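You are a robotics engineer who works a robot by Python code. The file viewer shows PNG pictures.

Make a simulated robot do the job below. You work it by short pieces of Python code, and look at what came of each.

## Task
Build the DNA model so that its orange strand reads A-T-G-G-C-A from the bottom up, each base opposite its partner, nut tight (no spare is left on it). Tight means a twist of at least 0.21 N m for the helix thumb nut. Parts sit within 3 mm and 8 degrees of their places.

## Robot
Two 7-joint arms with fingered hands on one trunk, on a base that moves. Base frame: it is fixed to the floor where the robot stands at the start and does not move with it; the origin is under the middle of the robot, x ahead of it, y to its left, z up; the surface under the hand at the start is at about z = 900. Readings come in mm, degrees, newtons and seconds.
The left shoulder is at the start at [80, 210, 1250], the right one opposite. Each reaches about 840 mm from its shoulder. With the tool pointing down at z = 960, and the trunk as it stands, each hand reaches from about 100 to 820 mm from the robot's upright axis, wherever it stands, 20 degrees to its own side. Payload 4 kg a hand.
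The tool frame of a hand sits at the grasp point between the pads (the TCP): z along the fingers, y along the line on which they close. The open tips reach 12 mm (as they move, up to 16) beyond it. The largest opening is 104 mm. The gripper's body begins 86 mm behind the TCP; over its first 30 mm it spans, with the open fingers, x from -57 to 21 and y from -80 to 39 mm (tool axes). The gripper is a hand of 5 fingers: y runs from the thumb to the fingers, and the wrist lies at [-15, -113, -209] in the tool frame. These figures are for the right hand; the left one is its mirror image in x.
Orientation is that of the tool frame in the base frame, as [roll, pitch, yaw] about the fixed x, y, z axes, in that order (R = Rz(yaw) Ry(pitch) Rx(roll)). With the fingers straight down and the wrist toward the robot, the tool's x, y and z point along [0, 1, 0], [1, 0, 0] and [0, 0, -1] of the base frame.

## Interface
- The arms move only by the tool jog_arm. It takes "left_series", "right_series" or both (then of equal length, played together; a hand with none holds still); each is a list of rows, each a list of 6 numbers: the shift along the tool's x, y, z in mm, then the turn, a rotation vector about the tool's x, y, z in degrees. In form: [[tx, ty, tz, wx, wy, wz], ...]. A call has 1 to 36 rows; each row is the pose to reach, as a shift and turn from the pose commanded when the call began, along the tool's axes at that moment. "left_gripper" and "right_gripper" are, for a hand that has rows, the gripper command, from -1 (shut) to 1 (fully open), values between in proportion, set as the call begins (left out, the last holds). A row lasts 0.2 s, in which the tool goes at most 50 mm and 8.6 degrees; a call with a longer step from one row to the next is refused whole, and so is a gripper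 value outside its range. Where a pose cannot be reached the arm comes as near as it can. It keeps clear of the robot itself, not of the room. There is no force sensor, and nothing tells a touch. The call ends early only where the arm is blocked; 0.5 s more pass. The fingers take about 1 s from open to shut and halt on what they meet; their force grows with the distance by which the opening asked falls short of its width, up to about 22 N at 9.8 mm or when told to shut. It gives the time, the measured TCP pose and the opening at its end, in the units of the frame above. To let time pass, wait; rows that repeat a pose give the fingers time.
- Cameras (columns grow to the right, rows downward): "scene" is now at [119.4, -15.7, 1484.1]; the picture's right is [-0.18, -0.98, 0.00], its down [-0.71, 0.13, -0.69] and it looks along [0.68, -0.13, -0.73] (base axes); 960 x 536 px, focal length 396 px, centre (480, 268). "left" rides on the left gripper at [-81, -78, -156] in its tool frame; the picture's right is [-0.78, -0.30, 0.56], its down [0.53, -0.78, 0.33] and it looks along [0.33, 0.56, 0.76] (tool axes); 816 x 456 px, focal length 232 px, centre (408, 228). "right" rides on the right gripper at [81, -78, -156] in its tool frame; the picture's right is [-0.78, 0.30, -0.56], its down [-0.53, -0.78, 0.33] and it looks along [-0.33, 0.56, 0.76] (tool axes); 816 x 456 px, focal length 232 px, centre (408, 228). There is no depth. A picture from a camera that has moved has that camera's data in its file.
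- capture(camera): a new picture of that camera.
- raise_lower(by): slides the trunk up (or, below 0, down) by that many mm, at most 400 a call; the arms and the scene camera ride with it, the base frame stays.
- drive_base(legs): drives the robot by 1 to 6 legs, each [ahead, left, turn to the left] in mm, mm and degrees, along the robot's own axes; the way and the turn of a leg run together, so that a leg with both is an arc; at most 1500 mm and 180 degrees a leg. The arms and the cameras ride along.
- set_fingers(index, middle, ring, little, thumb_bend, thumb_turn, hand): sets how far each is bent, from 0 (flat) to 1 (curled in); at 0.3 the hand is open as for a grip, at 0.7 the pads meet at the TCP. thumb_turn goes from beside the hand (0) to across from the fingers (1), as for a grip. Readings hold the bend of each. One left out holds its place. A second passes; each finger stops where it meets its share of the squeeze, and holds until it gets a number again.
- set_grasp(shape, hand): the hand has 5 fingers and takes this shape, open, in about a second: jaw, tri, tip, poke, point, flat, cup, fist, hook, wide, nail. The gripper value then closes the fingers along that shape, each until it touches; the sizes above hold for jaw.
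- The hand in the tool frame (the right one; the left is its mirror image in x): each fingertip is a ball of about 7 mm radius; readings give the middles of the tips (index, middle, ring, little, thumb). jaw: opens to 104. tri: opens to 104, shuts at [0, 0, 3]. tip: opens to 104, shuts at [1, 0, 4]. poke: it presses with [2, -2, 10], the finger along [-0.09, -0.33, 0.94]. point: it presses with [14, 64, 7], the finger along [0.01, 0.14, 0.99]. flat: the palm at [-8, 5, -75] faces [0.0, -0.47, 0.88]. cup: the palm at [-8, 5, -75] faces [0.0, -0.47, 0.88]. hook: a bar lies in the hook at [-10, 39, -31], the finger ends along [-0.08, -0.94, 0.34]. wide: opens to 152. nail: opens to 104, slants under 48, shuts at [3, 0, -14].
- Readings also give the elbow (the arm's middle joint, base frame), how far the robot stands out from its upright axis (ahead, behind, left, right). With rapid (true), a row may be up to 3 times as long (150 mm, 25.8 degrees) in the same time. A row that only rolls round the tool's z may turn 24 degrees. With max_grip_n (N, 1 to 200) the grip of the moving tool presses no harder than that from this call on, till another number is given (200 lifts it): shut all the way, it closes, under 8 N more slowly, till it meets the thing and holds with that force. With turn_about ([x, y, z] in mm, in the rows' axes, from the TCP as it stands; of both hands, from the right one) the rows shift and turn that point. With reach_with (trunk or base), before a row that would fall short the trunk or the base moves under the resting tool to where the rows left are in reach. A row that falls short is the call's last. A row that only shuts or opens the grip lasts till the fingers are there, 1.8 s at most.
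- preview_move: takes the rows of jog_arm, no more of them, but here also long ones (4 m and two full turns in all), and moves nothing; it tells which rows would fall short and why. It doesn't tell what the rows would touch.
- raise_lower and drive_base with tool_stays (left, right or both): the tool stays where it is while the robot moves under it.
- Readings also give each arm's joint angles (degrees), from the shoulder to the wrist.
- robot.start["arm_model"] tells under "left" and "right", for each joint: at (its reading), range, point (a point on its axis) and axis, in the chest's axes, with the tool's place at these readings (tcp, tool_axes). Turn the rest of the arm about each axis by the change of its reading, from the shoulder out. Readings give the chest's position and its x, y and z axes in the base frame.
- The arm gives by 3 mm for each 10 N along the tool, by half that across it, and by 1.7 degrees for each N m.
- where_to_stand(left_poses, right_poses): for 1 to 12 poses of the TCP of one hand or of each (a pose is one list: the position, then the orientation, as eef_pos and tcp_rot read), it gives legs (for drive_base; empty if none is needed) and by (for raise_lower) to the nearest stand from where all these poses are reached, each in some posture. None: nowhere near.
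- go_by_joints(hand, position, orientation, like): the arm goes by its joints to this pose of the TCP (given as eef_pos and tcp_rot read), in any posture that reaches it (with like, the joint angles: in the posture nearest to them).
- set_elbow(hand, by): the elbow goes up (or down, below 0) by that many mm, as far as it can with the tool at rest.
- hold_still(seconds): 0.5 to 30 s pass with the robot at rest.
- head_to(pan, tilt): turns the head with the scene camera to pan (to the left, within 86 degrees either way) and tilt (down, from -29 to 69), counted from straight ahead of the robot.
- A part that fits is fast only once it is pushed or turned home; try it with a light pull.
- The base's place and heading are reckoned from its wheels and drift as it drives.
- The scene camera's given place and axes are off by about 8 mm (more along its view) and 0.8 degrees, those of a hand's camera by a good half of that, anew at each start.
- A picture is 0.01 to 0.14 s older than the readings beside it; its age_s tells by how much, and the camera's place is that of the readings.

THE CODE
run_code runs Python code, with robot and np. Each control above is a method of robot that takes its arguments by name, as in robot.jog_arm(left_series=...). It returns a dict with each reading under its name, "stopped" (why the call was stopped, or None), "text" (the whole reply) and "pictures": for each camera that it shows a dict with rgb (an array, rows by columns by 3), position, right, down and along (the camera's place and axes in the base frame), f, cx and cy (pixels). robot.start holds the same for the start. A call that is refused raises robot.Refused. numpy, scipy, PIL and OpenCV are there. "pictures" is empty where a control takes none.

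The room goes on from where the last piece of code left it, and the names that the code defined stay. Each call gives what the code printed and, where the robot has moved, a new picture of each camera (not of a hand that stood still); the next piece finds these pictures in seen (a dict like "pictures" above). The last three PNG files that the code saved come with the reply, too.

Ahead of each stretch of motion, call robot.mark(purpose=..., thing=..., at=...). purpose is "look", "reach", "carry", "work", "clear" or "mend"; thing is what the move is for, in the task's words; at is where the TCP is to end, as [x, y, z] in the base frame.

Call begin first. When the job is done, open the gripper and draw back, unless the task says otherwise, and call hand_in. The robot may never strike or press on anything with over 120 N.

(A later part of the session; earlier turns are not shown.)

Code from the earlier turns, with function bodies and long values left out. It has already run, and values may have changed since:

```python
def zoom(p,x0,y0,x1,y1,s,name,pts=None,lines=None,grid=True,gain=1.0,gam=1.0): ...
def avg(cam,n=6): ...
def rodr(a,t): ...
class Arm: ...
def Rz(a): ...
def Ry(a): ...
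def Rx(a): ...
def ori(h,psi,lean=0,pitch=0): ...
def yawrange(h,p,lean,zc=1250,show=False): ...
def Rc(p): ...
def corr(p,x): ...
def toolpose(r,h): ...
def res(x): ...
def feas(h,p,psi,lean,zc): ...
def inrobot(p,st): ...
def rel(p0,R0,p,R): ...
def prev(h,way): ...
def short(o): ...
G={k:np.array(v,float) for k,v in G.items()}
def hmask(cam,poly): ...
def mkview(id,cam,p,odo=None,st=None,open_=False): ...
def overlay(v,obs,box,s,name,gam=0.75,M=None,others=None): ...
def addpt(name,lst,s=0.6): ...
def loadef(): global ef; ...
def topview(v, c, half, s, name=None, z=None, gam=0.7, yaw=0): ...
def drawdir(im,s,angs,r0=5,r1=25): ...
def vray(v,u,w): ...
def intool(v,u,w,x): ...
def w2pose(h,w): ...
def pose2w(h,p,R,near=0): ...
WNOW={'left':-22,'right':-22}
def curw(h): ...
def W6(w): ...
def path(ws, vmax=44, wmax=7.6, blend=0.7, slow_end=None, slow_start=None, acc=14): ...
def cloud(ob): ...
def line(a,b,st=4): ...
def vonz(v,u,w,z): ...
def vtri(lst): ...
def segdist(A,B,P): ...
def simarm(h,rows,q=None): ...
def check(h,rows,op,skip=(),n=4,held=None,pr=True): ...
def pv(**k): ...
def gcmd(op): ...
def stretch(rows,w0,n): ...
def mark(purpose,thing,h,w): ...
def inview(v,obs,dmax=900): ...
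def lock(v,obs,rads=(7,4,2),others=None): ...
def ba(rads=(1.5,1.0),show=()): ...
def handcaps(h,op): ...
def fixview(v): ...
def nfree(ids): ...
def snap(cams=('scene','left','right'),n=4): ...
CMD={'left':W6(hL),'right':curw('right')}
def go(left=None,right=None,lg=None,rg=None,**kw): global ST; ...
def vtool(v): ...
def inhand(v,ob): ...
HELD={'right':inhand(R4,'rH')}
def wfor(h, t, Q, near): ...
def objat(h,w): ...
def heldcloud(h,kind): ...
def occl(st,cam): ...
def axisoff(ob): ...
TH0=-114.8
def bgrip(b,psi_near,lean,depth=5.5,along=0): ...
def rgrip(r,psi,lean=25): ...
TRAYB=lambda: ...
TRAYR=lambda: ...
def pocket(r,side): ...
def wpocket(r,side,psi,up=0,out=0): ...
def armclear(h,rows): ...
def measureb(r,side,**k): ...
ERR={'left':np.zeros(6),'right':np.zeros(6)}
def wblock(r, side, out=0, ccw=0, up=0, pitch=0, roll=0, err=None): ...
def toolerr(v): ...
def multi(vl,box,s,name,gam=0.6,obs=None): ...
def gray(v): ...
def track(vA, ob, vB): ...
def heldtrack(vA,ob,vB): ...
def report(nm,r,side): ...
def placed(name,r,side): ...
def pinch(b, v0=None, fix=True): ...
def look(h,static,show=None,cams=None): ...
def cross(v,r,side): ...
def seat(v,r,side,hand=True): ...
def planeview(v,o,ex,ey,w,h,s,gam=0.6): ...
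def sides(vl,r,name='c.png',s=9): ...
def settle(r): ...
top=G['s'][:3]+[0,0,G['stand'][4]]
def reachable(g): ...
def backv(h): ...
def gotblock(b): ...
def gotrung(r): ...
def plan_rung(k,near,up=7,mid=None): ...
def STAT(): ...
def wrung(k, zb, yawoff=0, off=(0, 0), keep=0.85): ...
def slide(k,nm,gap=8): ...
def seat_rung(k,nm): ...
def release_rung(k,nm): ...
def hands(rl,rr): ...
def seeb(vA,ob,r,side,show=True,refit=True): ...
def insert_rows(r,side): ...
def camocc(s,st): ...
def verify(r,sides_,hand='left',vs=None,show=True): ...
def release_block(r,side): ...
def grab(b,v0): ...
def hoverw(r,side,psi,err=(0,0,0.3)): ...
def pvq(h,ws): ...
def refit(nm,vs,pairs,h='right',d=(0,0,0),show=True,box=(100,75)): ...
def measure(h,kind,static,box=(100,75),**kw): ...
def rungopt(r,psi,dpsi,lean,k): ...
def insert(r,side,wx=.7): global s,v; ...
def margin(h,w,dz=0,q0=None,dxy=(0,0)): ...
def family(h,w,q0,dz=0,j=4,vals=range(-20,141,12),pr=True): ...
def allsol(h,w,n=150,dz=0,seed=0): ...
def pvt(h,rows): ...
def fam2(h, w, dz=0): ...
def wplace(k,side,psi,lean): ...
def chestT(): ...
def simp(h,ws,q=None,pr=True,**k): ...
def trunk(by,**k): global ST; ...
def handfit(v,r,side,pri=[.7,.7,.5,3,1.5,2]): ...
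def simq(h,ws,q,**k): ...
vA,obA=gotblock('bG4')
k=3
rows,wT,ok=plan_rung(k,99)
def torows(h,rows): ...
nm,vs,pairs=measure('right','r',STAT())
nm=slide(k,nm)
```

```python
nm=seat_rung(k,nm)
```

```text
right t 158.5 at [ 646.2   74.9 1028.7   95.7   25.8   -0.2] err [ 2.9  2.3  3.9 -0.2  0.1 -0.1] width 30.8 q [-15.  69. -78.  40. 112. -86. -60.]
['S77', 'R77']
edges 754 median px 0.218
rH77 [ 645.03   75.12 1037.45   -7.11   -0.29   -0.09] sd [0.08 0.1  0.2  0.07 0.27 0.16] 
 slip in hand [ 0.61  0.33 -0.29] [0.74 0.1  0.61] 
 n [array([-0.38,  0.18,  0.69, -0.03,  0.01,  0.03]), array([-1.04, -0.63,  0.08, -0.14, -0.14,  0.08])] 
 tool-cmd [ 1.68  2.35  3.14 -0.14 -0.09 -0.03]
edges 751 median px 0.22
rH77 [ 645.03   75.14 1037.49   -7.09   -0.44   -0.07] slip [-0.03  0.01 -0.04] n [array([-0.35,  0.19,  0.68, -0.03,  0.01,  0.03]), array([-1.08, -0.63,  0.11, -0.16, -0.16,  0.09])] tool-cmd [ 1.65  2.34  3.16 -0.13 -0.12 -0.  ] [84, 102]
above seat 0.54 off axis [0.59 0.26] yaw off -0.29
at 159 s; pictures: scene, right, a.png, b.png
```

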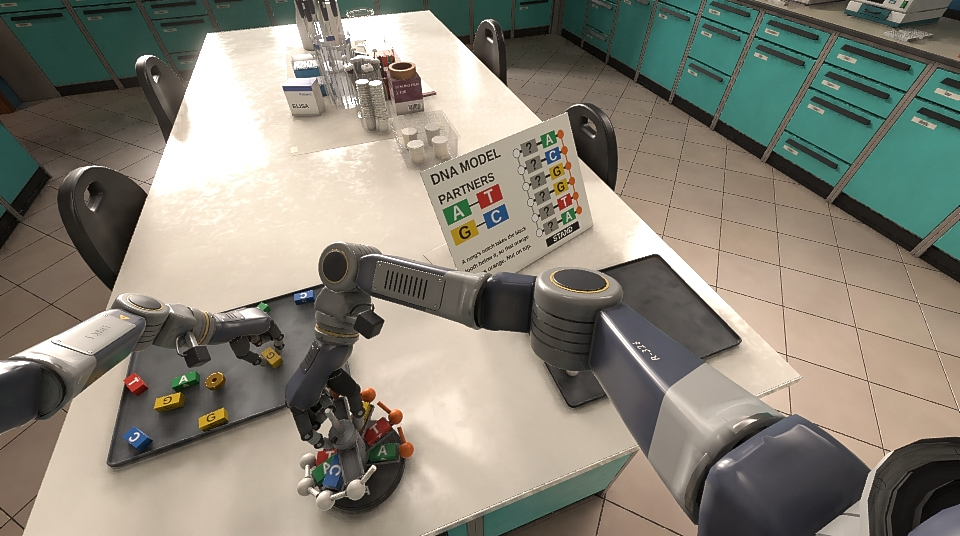

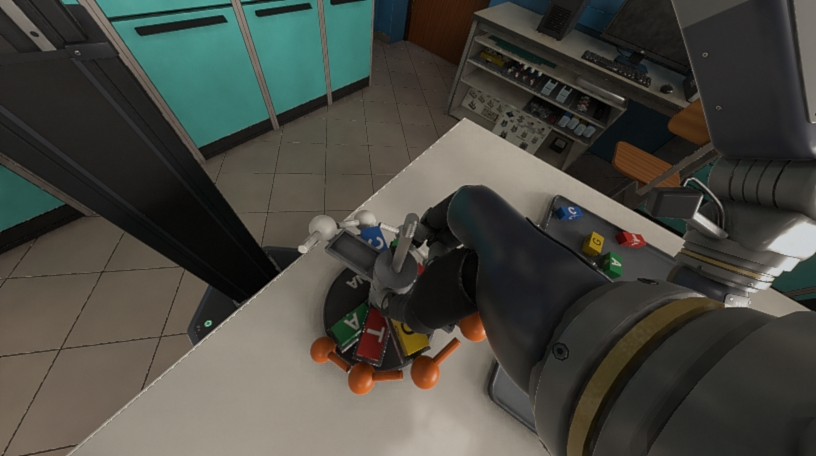

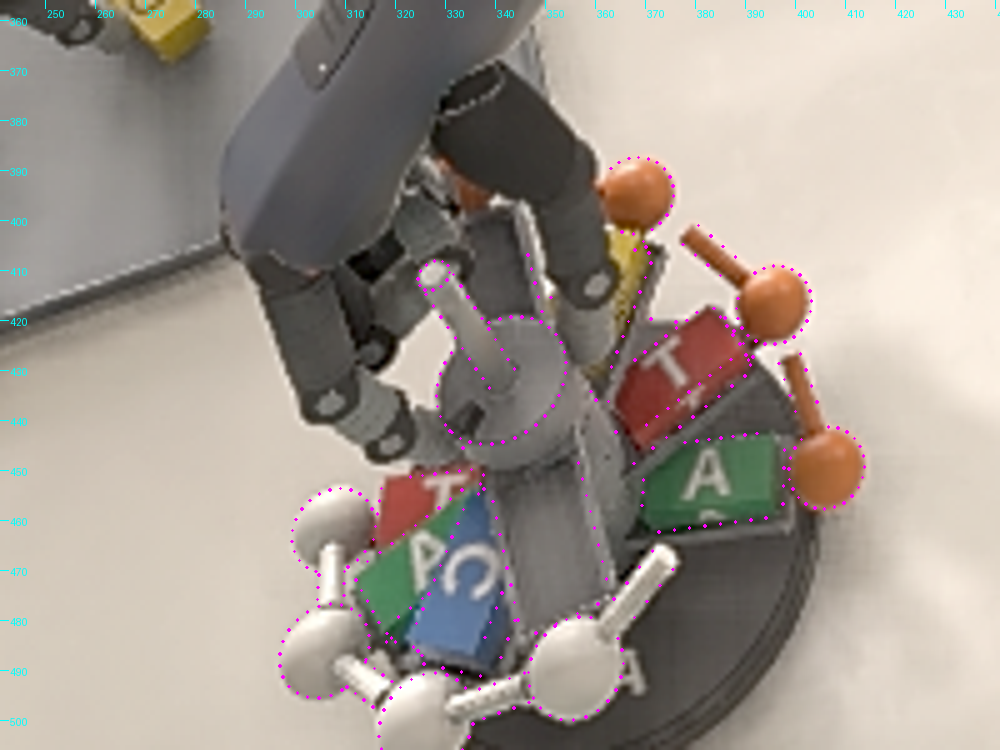

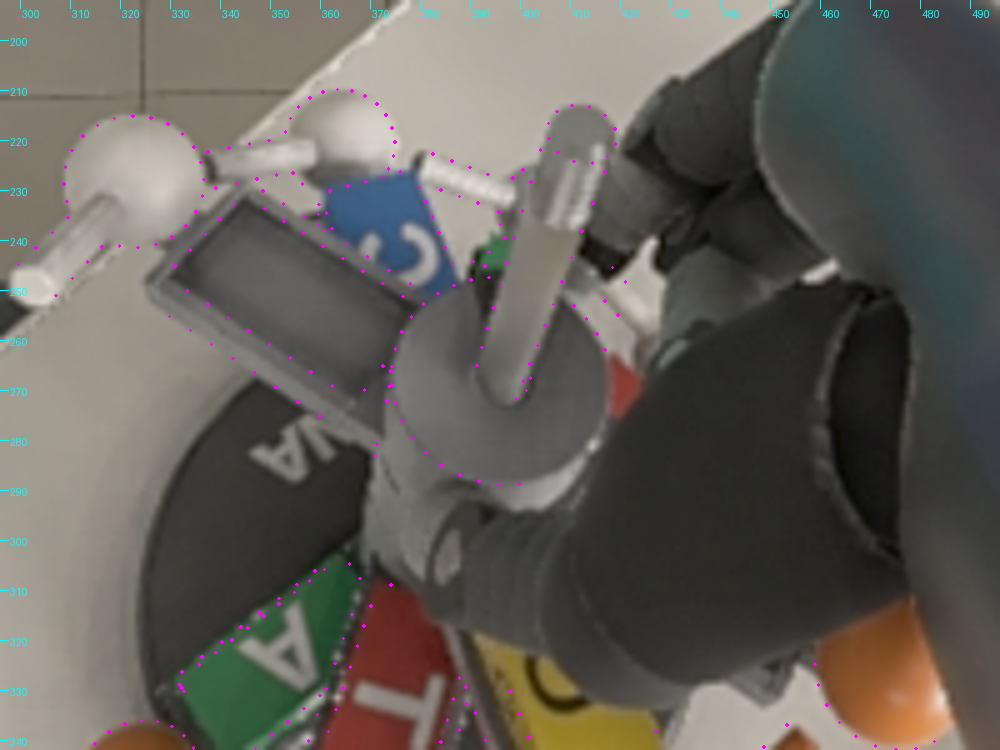

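```python
release_rung(k,nm)
gR=rgrip('r0',30,22);hR=gR+[0,0,120,0,0,0];c=CMD['right'].copy()
rowsR=path([c,c+backv('right')*60,c+[30,-130,80,-25,0,0],hR],slow_start=(15,12))
check('right',rowsR,48,n=6);simq('right',rowsR,None)
wP=hoverw('rP3','o',-97);cL=CMD['left'].copy()
rl=path([cL,cL+[0,0,50,0,0,0],[790,130,1075,-88,8,0],wP+[10,5,55,0,0,0],wP],slow_start=(10,10),slow_end=(22,8))
rowsL=np.vstack([[cL]*max(0,len(rowsR)-len(rl)+3),rl]);print(len(rl),len(rowsR))
check('left',rowsL,20,held=heldcloud('left','b'),n=6);armclear('left',rl);hands(rowsL,rowsR);pv(left=rowsL,right=rowsR);simq('left',rl,None)
```

```text
right t 160.0 at [ 646.1   75.  1028.1   95.7   25.8   -0.2] err [ 2.8  2.4  3.3 -0.2  0.1 -0.1] width 49.0 q [-15.  69. -78.  40. 112. -86. -60.]
right 15 rows; near: [('rP3', (5.0, 'itip', 0)), ('s', (11.8, 'mid', 0)), ('rP2', (14.7, 'itip', 0)), ('bP2o', (22.2, 'ttip', 0)), ('bP2w', (22.8, 'itip', 0)), ('rP1', (41.7, 'itip', 0))] ; ik err 0.1 0.0 q [ 48.  67. -76.  56. 105. -77. -45.]
  n 14 err 0.1 marg 25.9 min|q6| 77 max step 9 end [ 48.  67. -76.  56. 105. -77. -45.] [ 318. -412. 1237.]
hover [ 686.47   68.76 1036.06  -95.87   10.31   -0.14]
14 15
left 18 rows; near: [('held-rP3', (3.7, '', 17)), ('table', (8.0, 'itip', 3)), ('rP3', (10.5, 'thumb', 17)), ('held-rP2', (10.9, '', 17)), ('held-s', (17.7, '', 17)), ('held-bP2o', (20.3, '', 17))] ; ik err 0.1 0.0 q [  48.  103. -130.   95.  -24.   35.  107.]
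hand/forearm to rod: 194/239 194/246 191/258 182/264 174/260 171/251 133/239 94/220 60/195 41/171 38/157 37/150 35/144 34/139 | elbow [ 636.  404. 1458.] [ 656.  383. 1438.]
hand to hand [110 106 103 128 167 204 236 269 268 276 291 310 322 331 336 335 333 332]
preview: ok
  n 11 err 0.1 marg 15.7 min|q6| 35 max step 11 end [  48.  103. -130.   95.  -24.   35.  107.] [ 656.  383. 1438.]
at 160 s; pictures: scene, right
```

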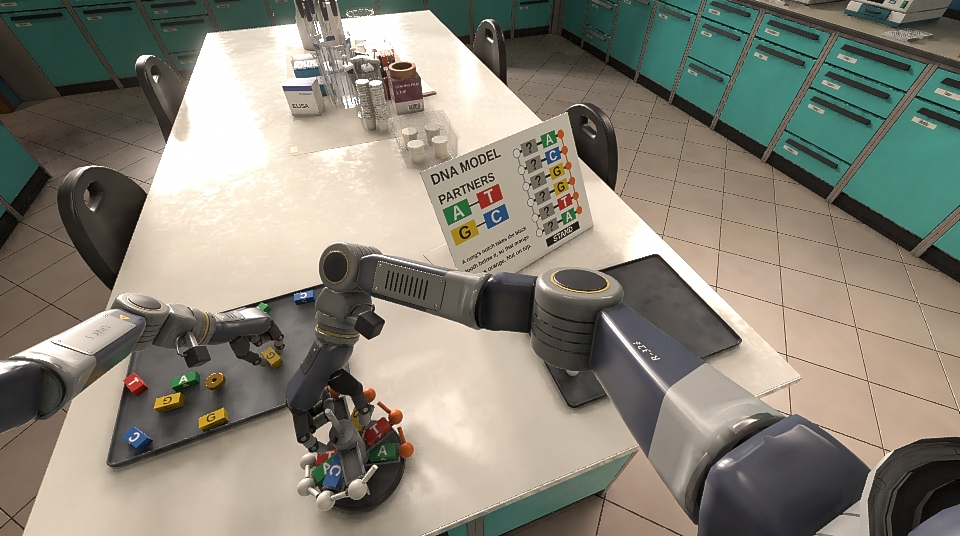

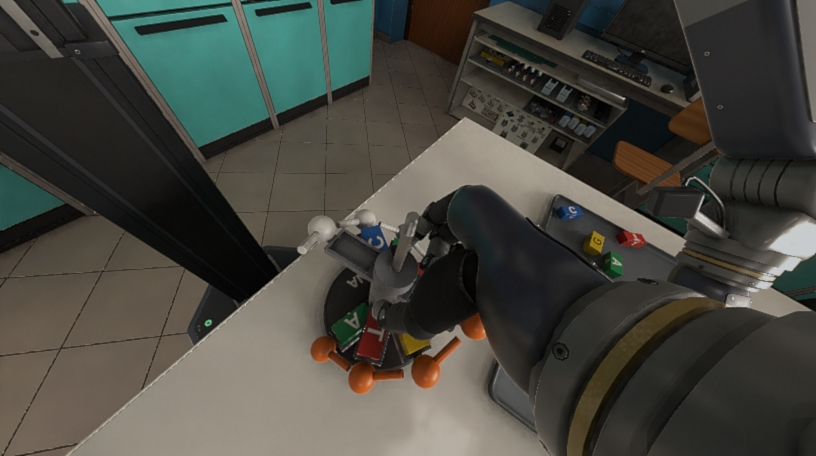

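```python
wP=hoverw('rP3','o',-97,err=(-2,0,-1.3))
rl=path([cL,cL+[0,0,50,0,0,0],[790,130,1075,-88,8,0],wP+[10,5,55,0,0,0],wP],slow_start=(10,10),slow_end=(22,8))
rowsL=np.vstack([[cL]*max(0,len(rowsR)-len(rl)+3),rl])
mark('carry','base G','left',wP);go(left=rowsL,right=rowsR)
v=seeb(vA,obA,'rP3','o');s=cross(v,'rP3','o')
```

```text
hover [ 688.47   68.76 1037.66  -95.87   10.31   -0.14]
left t 164.6 at [ 687.1   69.9 1036.3  -96.    10.5   -0.3] err [-1.4  1.1 -1.4 -0.2  0.2 -0.2] width 14.4 q [  55.   93. -119.   96.  -46.   42.  120.]
right t 164.6 at [ 663.5 -336.6 1042.5   30.1   22.1   -0.3] err [ 1.2  4.6  0.1  0.1  0.1 -0.3] width 49.2 q [ 49.  67. -77.  58. 105. -76. -44.]
['L78']
letter shift px [-0.21 -1.45] turn -0.79 scale -0.02 match 0.986 -> tool [-0.17  1.25  0.18]
n [-1.23 -0.39  0.12 -0.03 -0.02  0.26] tool-cmd [-3.35  0.19 -1.47 -0.01  0.06 -0.18] rung [ 0.33 -0.18] 0.76
bH bottom off pocket (out, ccw, up) [-1.63 -1.85  9.19] yaw -1.06 roll,pitch 0.09 5.06
['S79']
edges 43 median px 0.17
[18, 25] [0.11 0.16 0.3  0.41 0.58 0.53]
bX bottom off pocket (out, ccw, up) [-1.92 -0.88  9.91] yaw 1.09 roll,pitch -2.11 5.58
at 165 s; pictures: scene, right, left, a.png, b.png
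```

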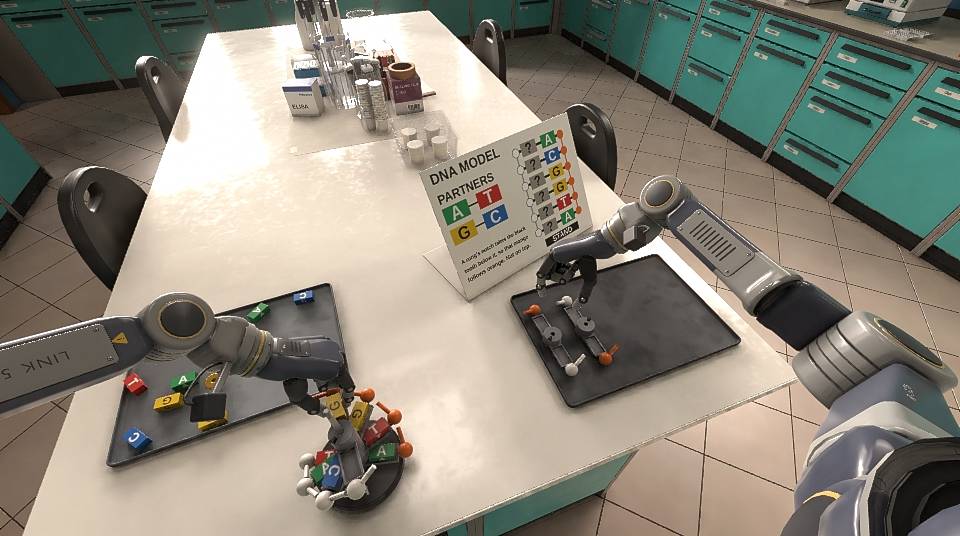

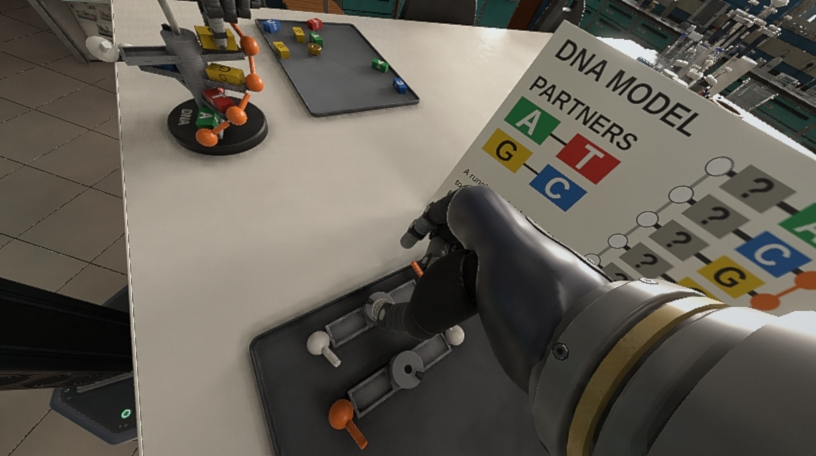

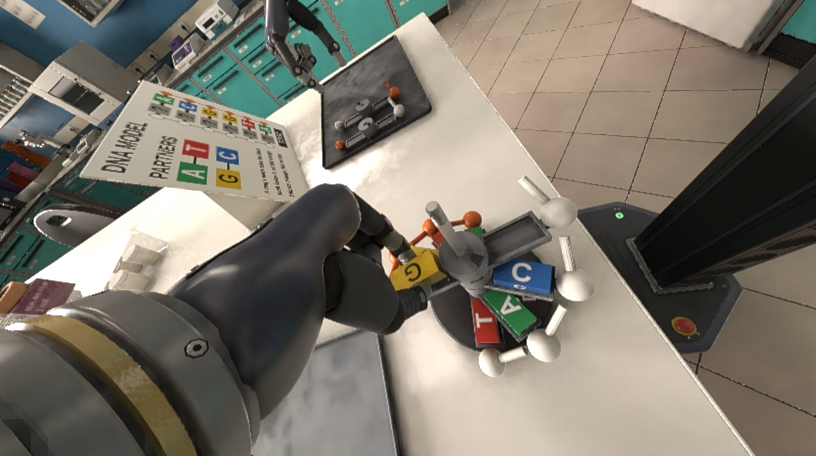

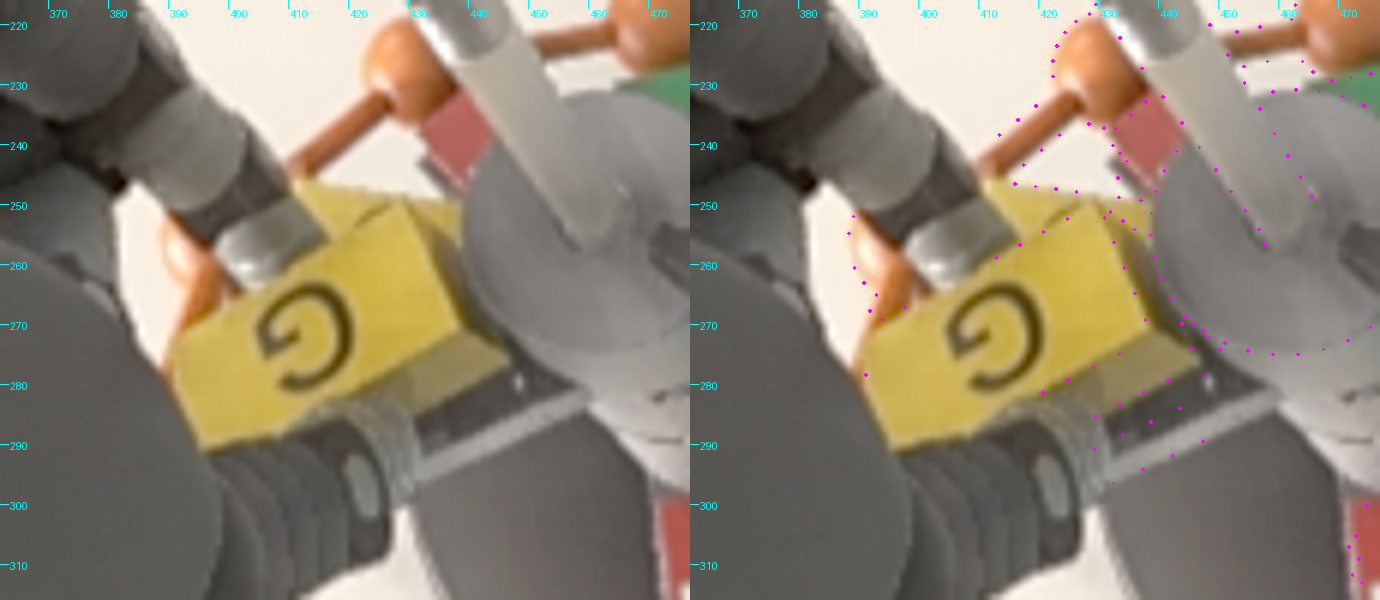

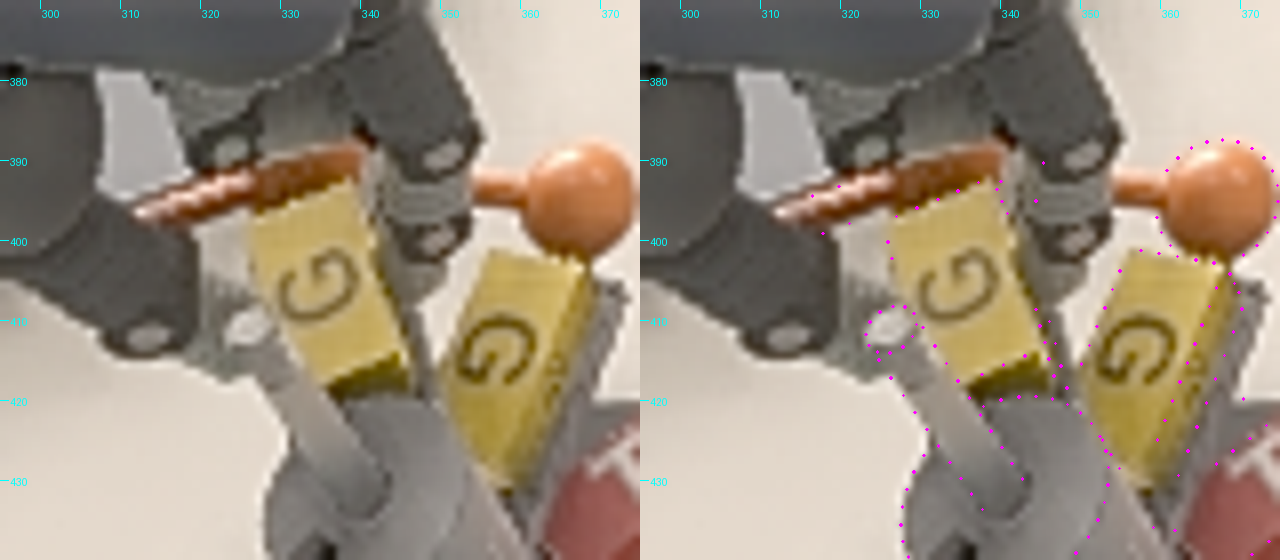

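```python
def insert(r,side,wx=.7):
    global v,s,vA,obA
    G['bH']=G['bH']*(1-wx)+G['bX']*wx;HELD['left']=inhand(v,'bH')
    G['bH'+v['id']]=G['bH'].copy();vA,obA=v,'bH'+v['id']
    rows=insert_rows(r,side);print(np.round(np.array(rows)-CMD['left'],1)[[0,-1]])
    if pv(left=rows) and max(x[1] for x in simarm('left',rows))<1:
        mark('carry','base','left',rows[-1]);go(left=rows)
        v=seeb(vA,obA,r,side,show=False,refit=False);s=seat(v,r,side)
insert('rP3','o',.75)
```

```text
[[  0.7   1.4  -2.1  -0.5  -0.4  -1.6]
 [  1.2   1.3 -10.4  -0.7  -5.4  -1.6]]
preview: ok
left t 166.2 at [ 686.7   71.3 1026.1  -96.7    4.9   -1.6] err [-2.9  1.2 -1.1 -0.1  0.   0.1] width 13.4 q [  57.   93. -120.   99.  -49.   36.  118.]
['L80']
letter shift px [0.29 0.57] turn 0.27 scale 0.001 match 0.973 -> tool [-0.   -0.49  0.13]
n [-0.07 -1.08  0.06  0.05 -0.09  0.19] tool-cmd [-3.68 -0.15 -1.03 -0.03  0.05  0.15] rung [ 0.33 -0.18] 0.76
bH bottom off pocket (out, ccw, up) [ 0.    0.19 -0.5 ] yaw -0.03 roll,pitch -0.33 -0.02
['S81']
rung moved [ 0.41  0.35  0.54 -0.04  0.77  2.27] n [-0.17 -0.89  0.68  0.06 -0.    0.31]
block bottom in rung frame (out,ccw,up) [ 0.36 -0.2   1.25] tilt [-2.27  0.19  0.  ]
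at 166 s; pictures: scene, left, a.png, b.png
```

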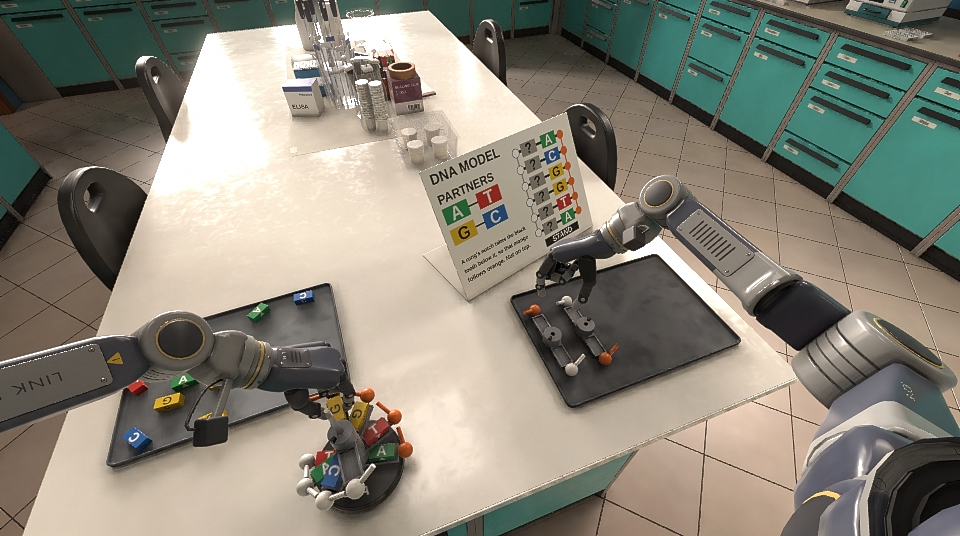

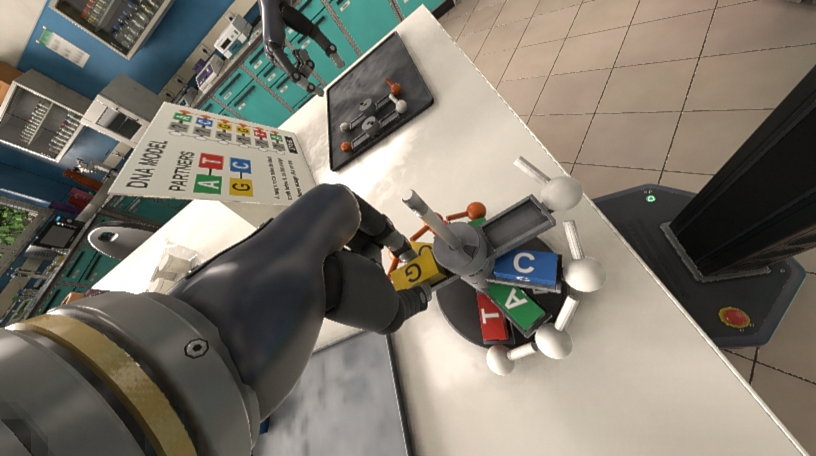

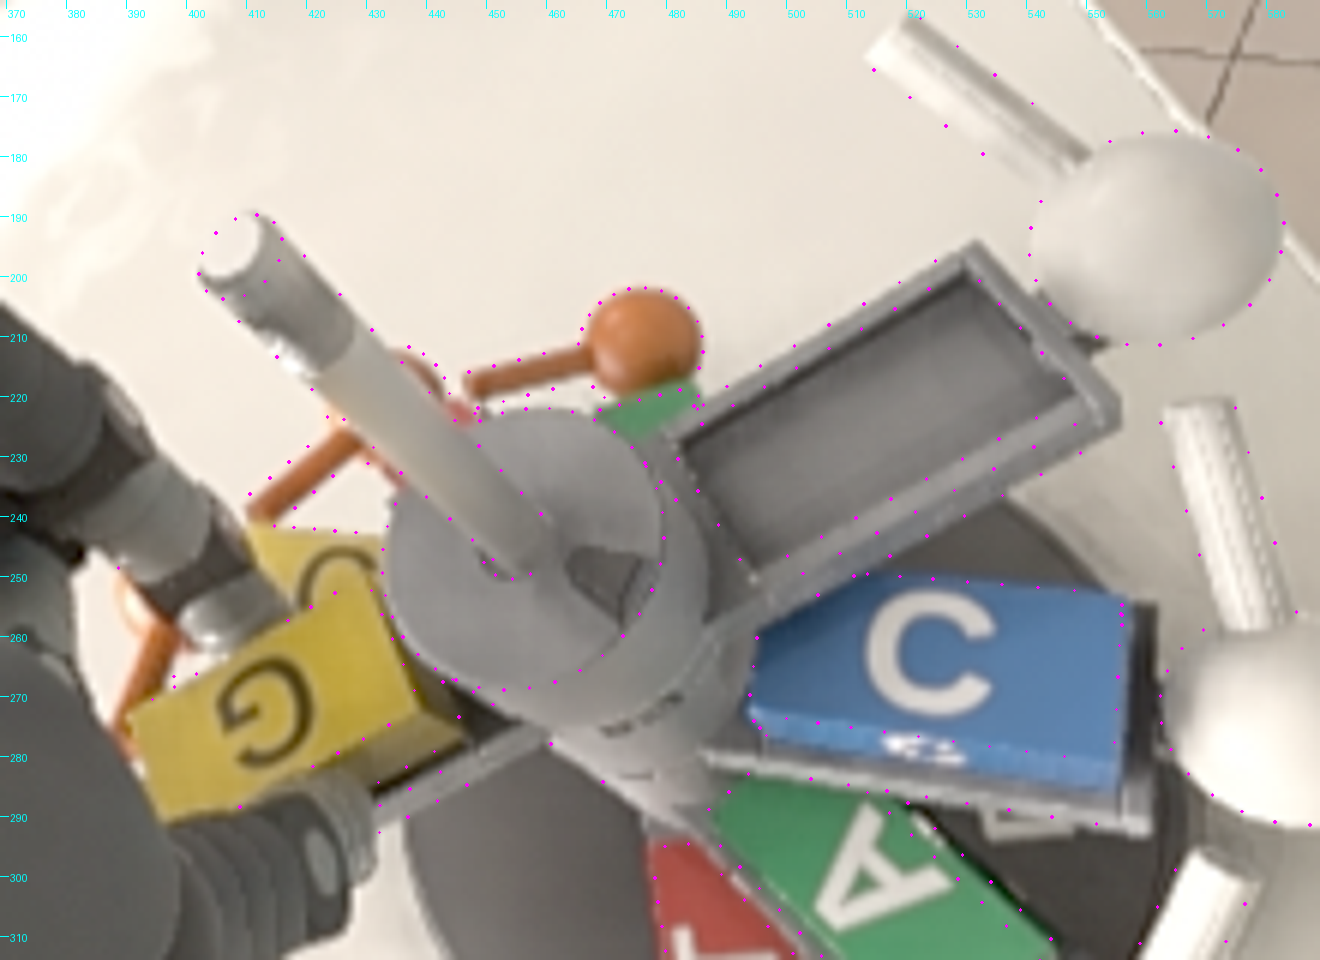

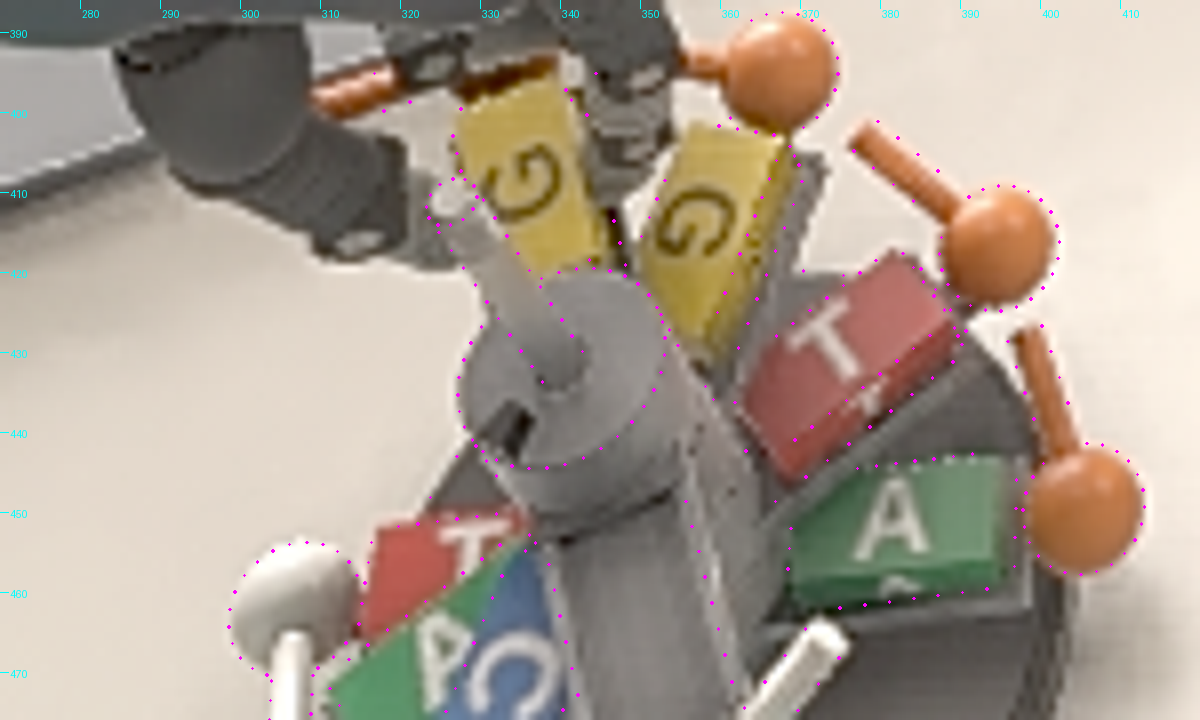

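```python
release_block('rP3','o')
c=CMD['left'].copy()
gL=bgrip('bC1',-61,-20,4.8);print(gL)
rowsL=path([c,c+backv('left')*55,[800,250,1060,-75,-10,0],gL+[-5,-10,55,0,0,0],gL+[2.5,0,1,0,0,0]],slow_start=(12,10),slow_end=(15,6))
o=check('left',rowsL,30,n=7);armclear('left',rowsL);ok=pv(left=rowsL);q=simq('left',rowsL,None)
for ln in(-20,-25):
    k3w=wplace(3,'w',-96,ln);print(check('left',[k3w,k3w-[0,0,5,0,0,0]],30,pr=False,n=3))
    ws=[gL+[0,0,60,0,0,0],[640,220,1090,-88,-22,0],k3w+[-5,20,55,0,0,0],k3w]
    print(pvq('left',list(rowsL[2::3])+[gL]+ws));simq('left',[gL]+ws,q)
```

```text
left t 167.7 at [ 687.1   69.9 1025.7  -96.7    5.    -1.6] err [-2.5 -0.2 -1.5 -0.1  0.1  0.1] width 32.1 q [  57.   93. -120.   99.  -49.   36.  118.]
[885.12 385.86 916.57 -60.58 -20.     0.  ]
left 17 rows; near: [('bC1', (2.9, 'ttip', 15)), ('bP3o', (5.2, 'ttip', 0)), ('table', (5.9, 'itip', 16)), ('rP3', (7.7, 'thumb', 0)), ('trayL', (12.8, 'ttip', 16)), ('bG1', (14.8, 'idx', 16)), ('bP2o', (23.8, 'itip', 0))] ; ik err 0.1 0.0 q [  83.   71. -115.   60.  -53.   30.   86.]
hand/forearm to rod: 32/136 36/144 41/163 51/188 76/211 110/233 145/255 181/274 216/290 236/304 253/318 271/331 281/338 285/339 286/339 287/339 289/339 | elbow [ 525.  512. 1388.] [ 524.  499. 1272.]
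preview: ok
  n 14 err 0.0 marg 21.8 min|q6| 29 max step 7 end [  83.   71. -115.   60.  -53.   30.   86.] [ 524.  499. 1272.]
[('rP3', (4.9, 'idx', 1)), ('s', (8.4, 'lit', 1)), ('bP2w', (15.1, 'ttip', 1))]
ok
  n 16 err 0.1 marg 1.0 min|q6| 7 max step 27 end [  47.  107. -146.  132.  -21.  -26.   81.] [ 649.  370. 1466.]
[('rP3', (3.2, 'idx', 1)), ('s', (13.4, 'lit', 1)), ('bP2w', (15.1, 'ttip', 1))]
ok
  n 16 err 0.1 marg 1.0 min|q6| 4 max step 21 end [  50.  102. -146.  134.  -19.  -34.   72.] [ 651.  384. 1441.]
at 168 s; pictures: scene, left
```

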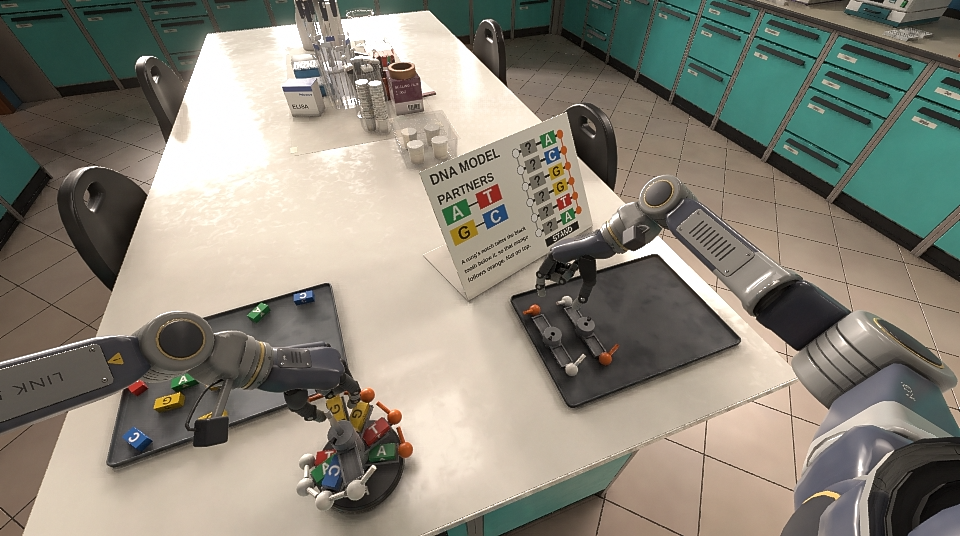

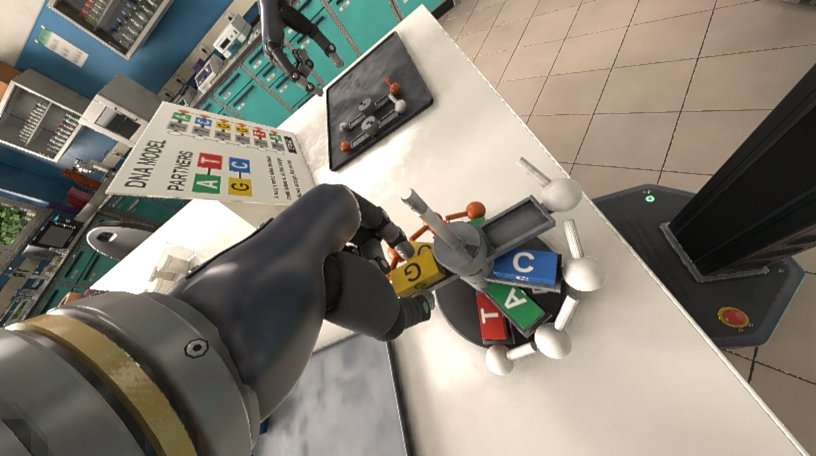

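```python
gL=bgrip('bC1',-61,-21,4.8)
rowsL=path([c,c+backv('left')*55,[800,250,1060,-75,-10,0],gL+[-5,-10,55,0,0,0],gL+[2.0,0,1,0,0,0]],slow_start=(12,10),slow_end=(15,6))
mark('reach','base C','left',gL);go(left=rowsL)
(vL0,),pl=look('left',TRAYB());print('L off',pose2w('left',*vtool(vL0),WNOW['left'])-gL)
vs=verify('rP3','o',hand=None)
overlay(vL0,TRAYB(),(330,170,520,330),5,'a.png',gam=.7)
```

```text
left t 171.6 at [883.  385.5 915.5 -60.7 -21.1   0. ] err [-4.1 -0.4 -2.1 -0.1 -0.1  0. ] width 32.4 q [  84.   71. -116.   63.  -53.   28.   85.]
['L82']
L82 [ 0.07 -0.44  0.95 -0.14 -0.03 -0.04] tool-cmd [-3.92 -0.63 -1.77 -0.19  0.04 -0.1 ]
L off [-1.92 -0.63 -0.77 -0.19  0.04 -0.1 ]
['S83']
rP3 off axis/height [-0.2   0.22  0.26] yaw-nominal 0.73 tilt [-0.09  0.15]
[25] q3o bottom off pocket (out, ccw, up) [0.08 0.45 0.58] yaw -0.99 roll,pitch -0.79 0.24
at 172 s; pictures: scene, left, b.png, a.png
```

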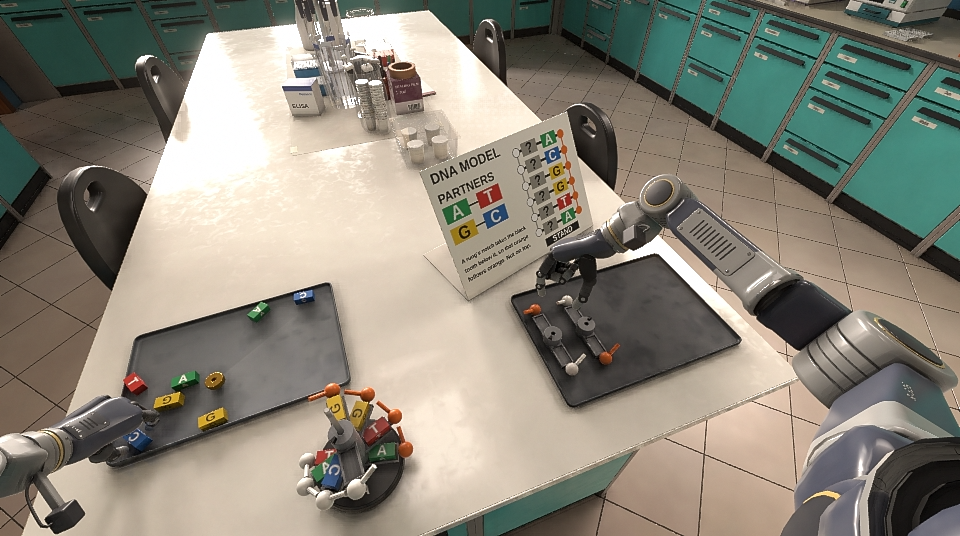

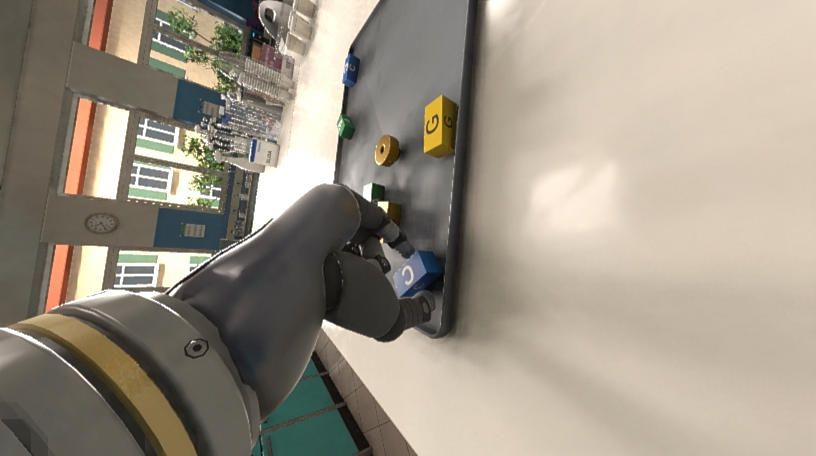

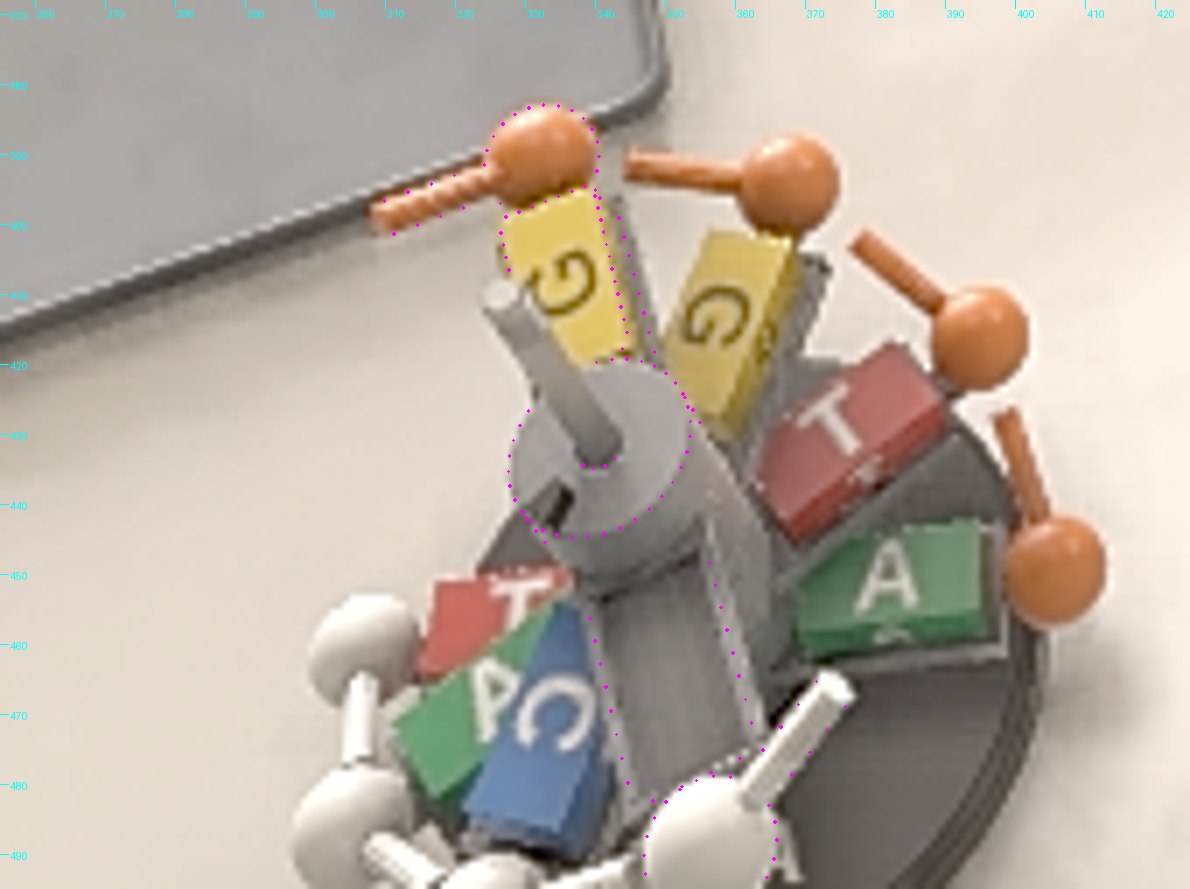

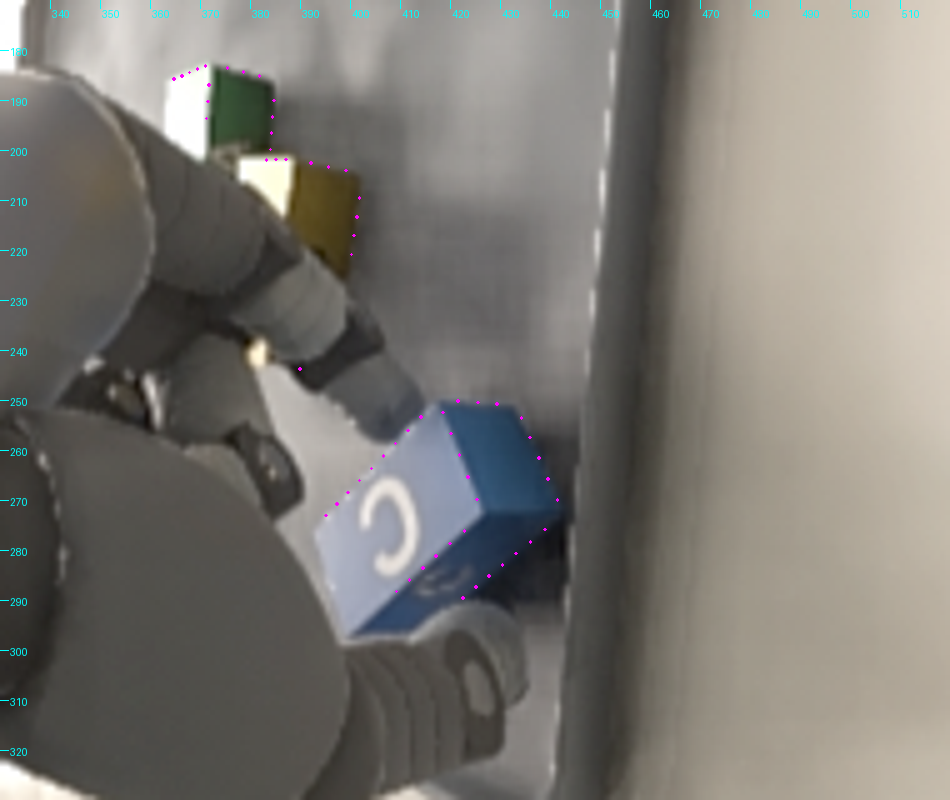

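```python
vA,obA=grab('bC1',vL0)
wP=hoverw('rP3','w',-97,err=(-3,0,-1.3));c=CMD['left'].copy()
rows=path([c,c+[0,-3,55,0,0,0],[660,230,1090,-86,-23,0],wP+[-8,15,55,0,0,0],wP],slow_start=(10,10),slow_end=(22,8))
o=check('left',rows+[-3,0,-1.3,0,0,0],20,held=heldcloud('left','b'),n=6);armclear('left',rows);pv(left=np.vstack([rows,wP+[0,0,-12,0,5,0]]))
for x in simarm('left',rows):print(x[0].round(),round(x[1],1),x[3].round())
```

```text
left t 173.3 at [883.1 385.7 915.6 -60.7 -21.1   0. ] err [-4.  -0.2 -2.  -0.1 -0.1  0. ] width 18.7 q [  84.   71. -116.   63.  -53.   28.   85.]
['L84']
L84 [-0.16 -0.07  0.52 -0.13 -0.04 -0.02] tool-cmd [-4.1  -0.03 -2.1  -0.16  0.01 -0.07]
edges 29 median px 0.154
bHL84 [884.9  387.04 921.6   29.6    0.21   0.28] moved [-0.21  1.18  0.23  0.18] sd [0.36 0.13 0.29 0.62 0.54 0.49]
grip point in block frame [-2.22 -0.15 -6.13] [-0.3, 14.5, 3.0] [-0.3, -15.8, 1.8]
hover [ 603.2    79.53 1035.4   -96.45  -26.14   -0.36]
left 18 rows; near: [('rP3', (2.9, 'idx', 17)), ('held-rP3', (3.8, '', 17)), ('held-rP2', (11.0, '', 17)), ('table', (12.0, 'itip', 0)), ('held-trayL', (13.1, '', 0)), ('held-s', (17.7, '', 17))] ; ik err 0.1 0.0 q [  50.  101. -146.  136.  -19.  -36.   69.]
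hand/forearm to rod: 286/338 286/339 281/338 267/324 252/307 223/292 187/280 154/272 125/265 94/255 63/239 37/219 25/198 26/178 19/165 17/159 16/152 15/147 | elbow [ 439.  521. 1463.] [ 651.  386. 1441.]
preview: ok
[  84.   73. -116.   63.  -53.   28.   87.] 0.1 [ 522.  504. 1279.]
[  84.   75. -116.   65.  -53.   28.   89.] 0.0 [ 522.  508. 1290.]
[  85.   79. -117.   70.  -53.   28.   92.] 0.0 [ 517.  514. 1312.]
[  89.   84. -119.   80.  -54.   26.   95.] 0.0 [ 503.  523. 1337.]
[  92.   88. -120.   89.  -56.   24.   97.] 0.0 [ 486.  530. 1359.]
[  95.   92. -121.   98.  -57.   22.   98.] 0.0 [ 470.  533. 1380.]
[  98.   96. -122.  107.  -58.   21.   98.] 0.0 [ 456.  534. 1400.]
[ 101.   99. -122.  115.  -59.   20.   99.] 0.0 [ 442.  533. 1419.]
[ 102.  103. -122.  122.  -60.   18.  100.] 0.0 [ 432.  530. 1439.]
[ 101.  108. -123.  129.  -62.   13.  103.] 0.0 [ 439.  521. 1463.]
[  90.  117. -131.  136.  -65.    0.  110.] 0.0 [ 483.  491. 1506.]
[  72.  123. -140.  140.  -49.  -15.  101.] 0.0 [ 545.  437. 1536.]
[  57.  121. -145.  142.  -33.  -26.   91.] 0.0 [ 596.  395. 1529.]
[  50.  115. -146.  141.  -25.  -33.   83.] 0.0 [ 630.  374. 1501.]
[  49.  110. -146.  139.  -22.  -34.   78.] 0.0 [ 641.  379. 1476.]
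[  49.  107. -146.  138.  -21.  -35.   75.] 0.0 [ 645.  381. 1464.]
[  50.  104. -146.  136.  -20.  -35.   73.] 0.0 [ 649.  384. 1451.]
[  50.  102. -146.  135.  -20.  -35.   71.] 0.1 [ 651.  386. 1441.]
at 173 s; pictures: scene, left, a.png
```

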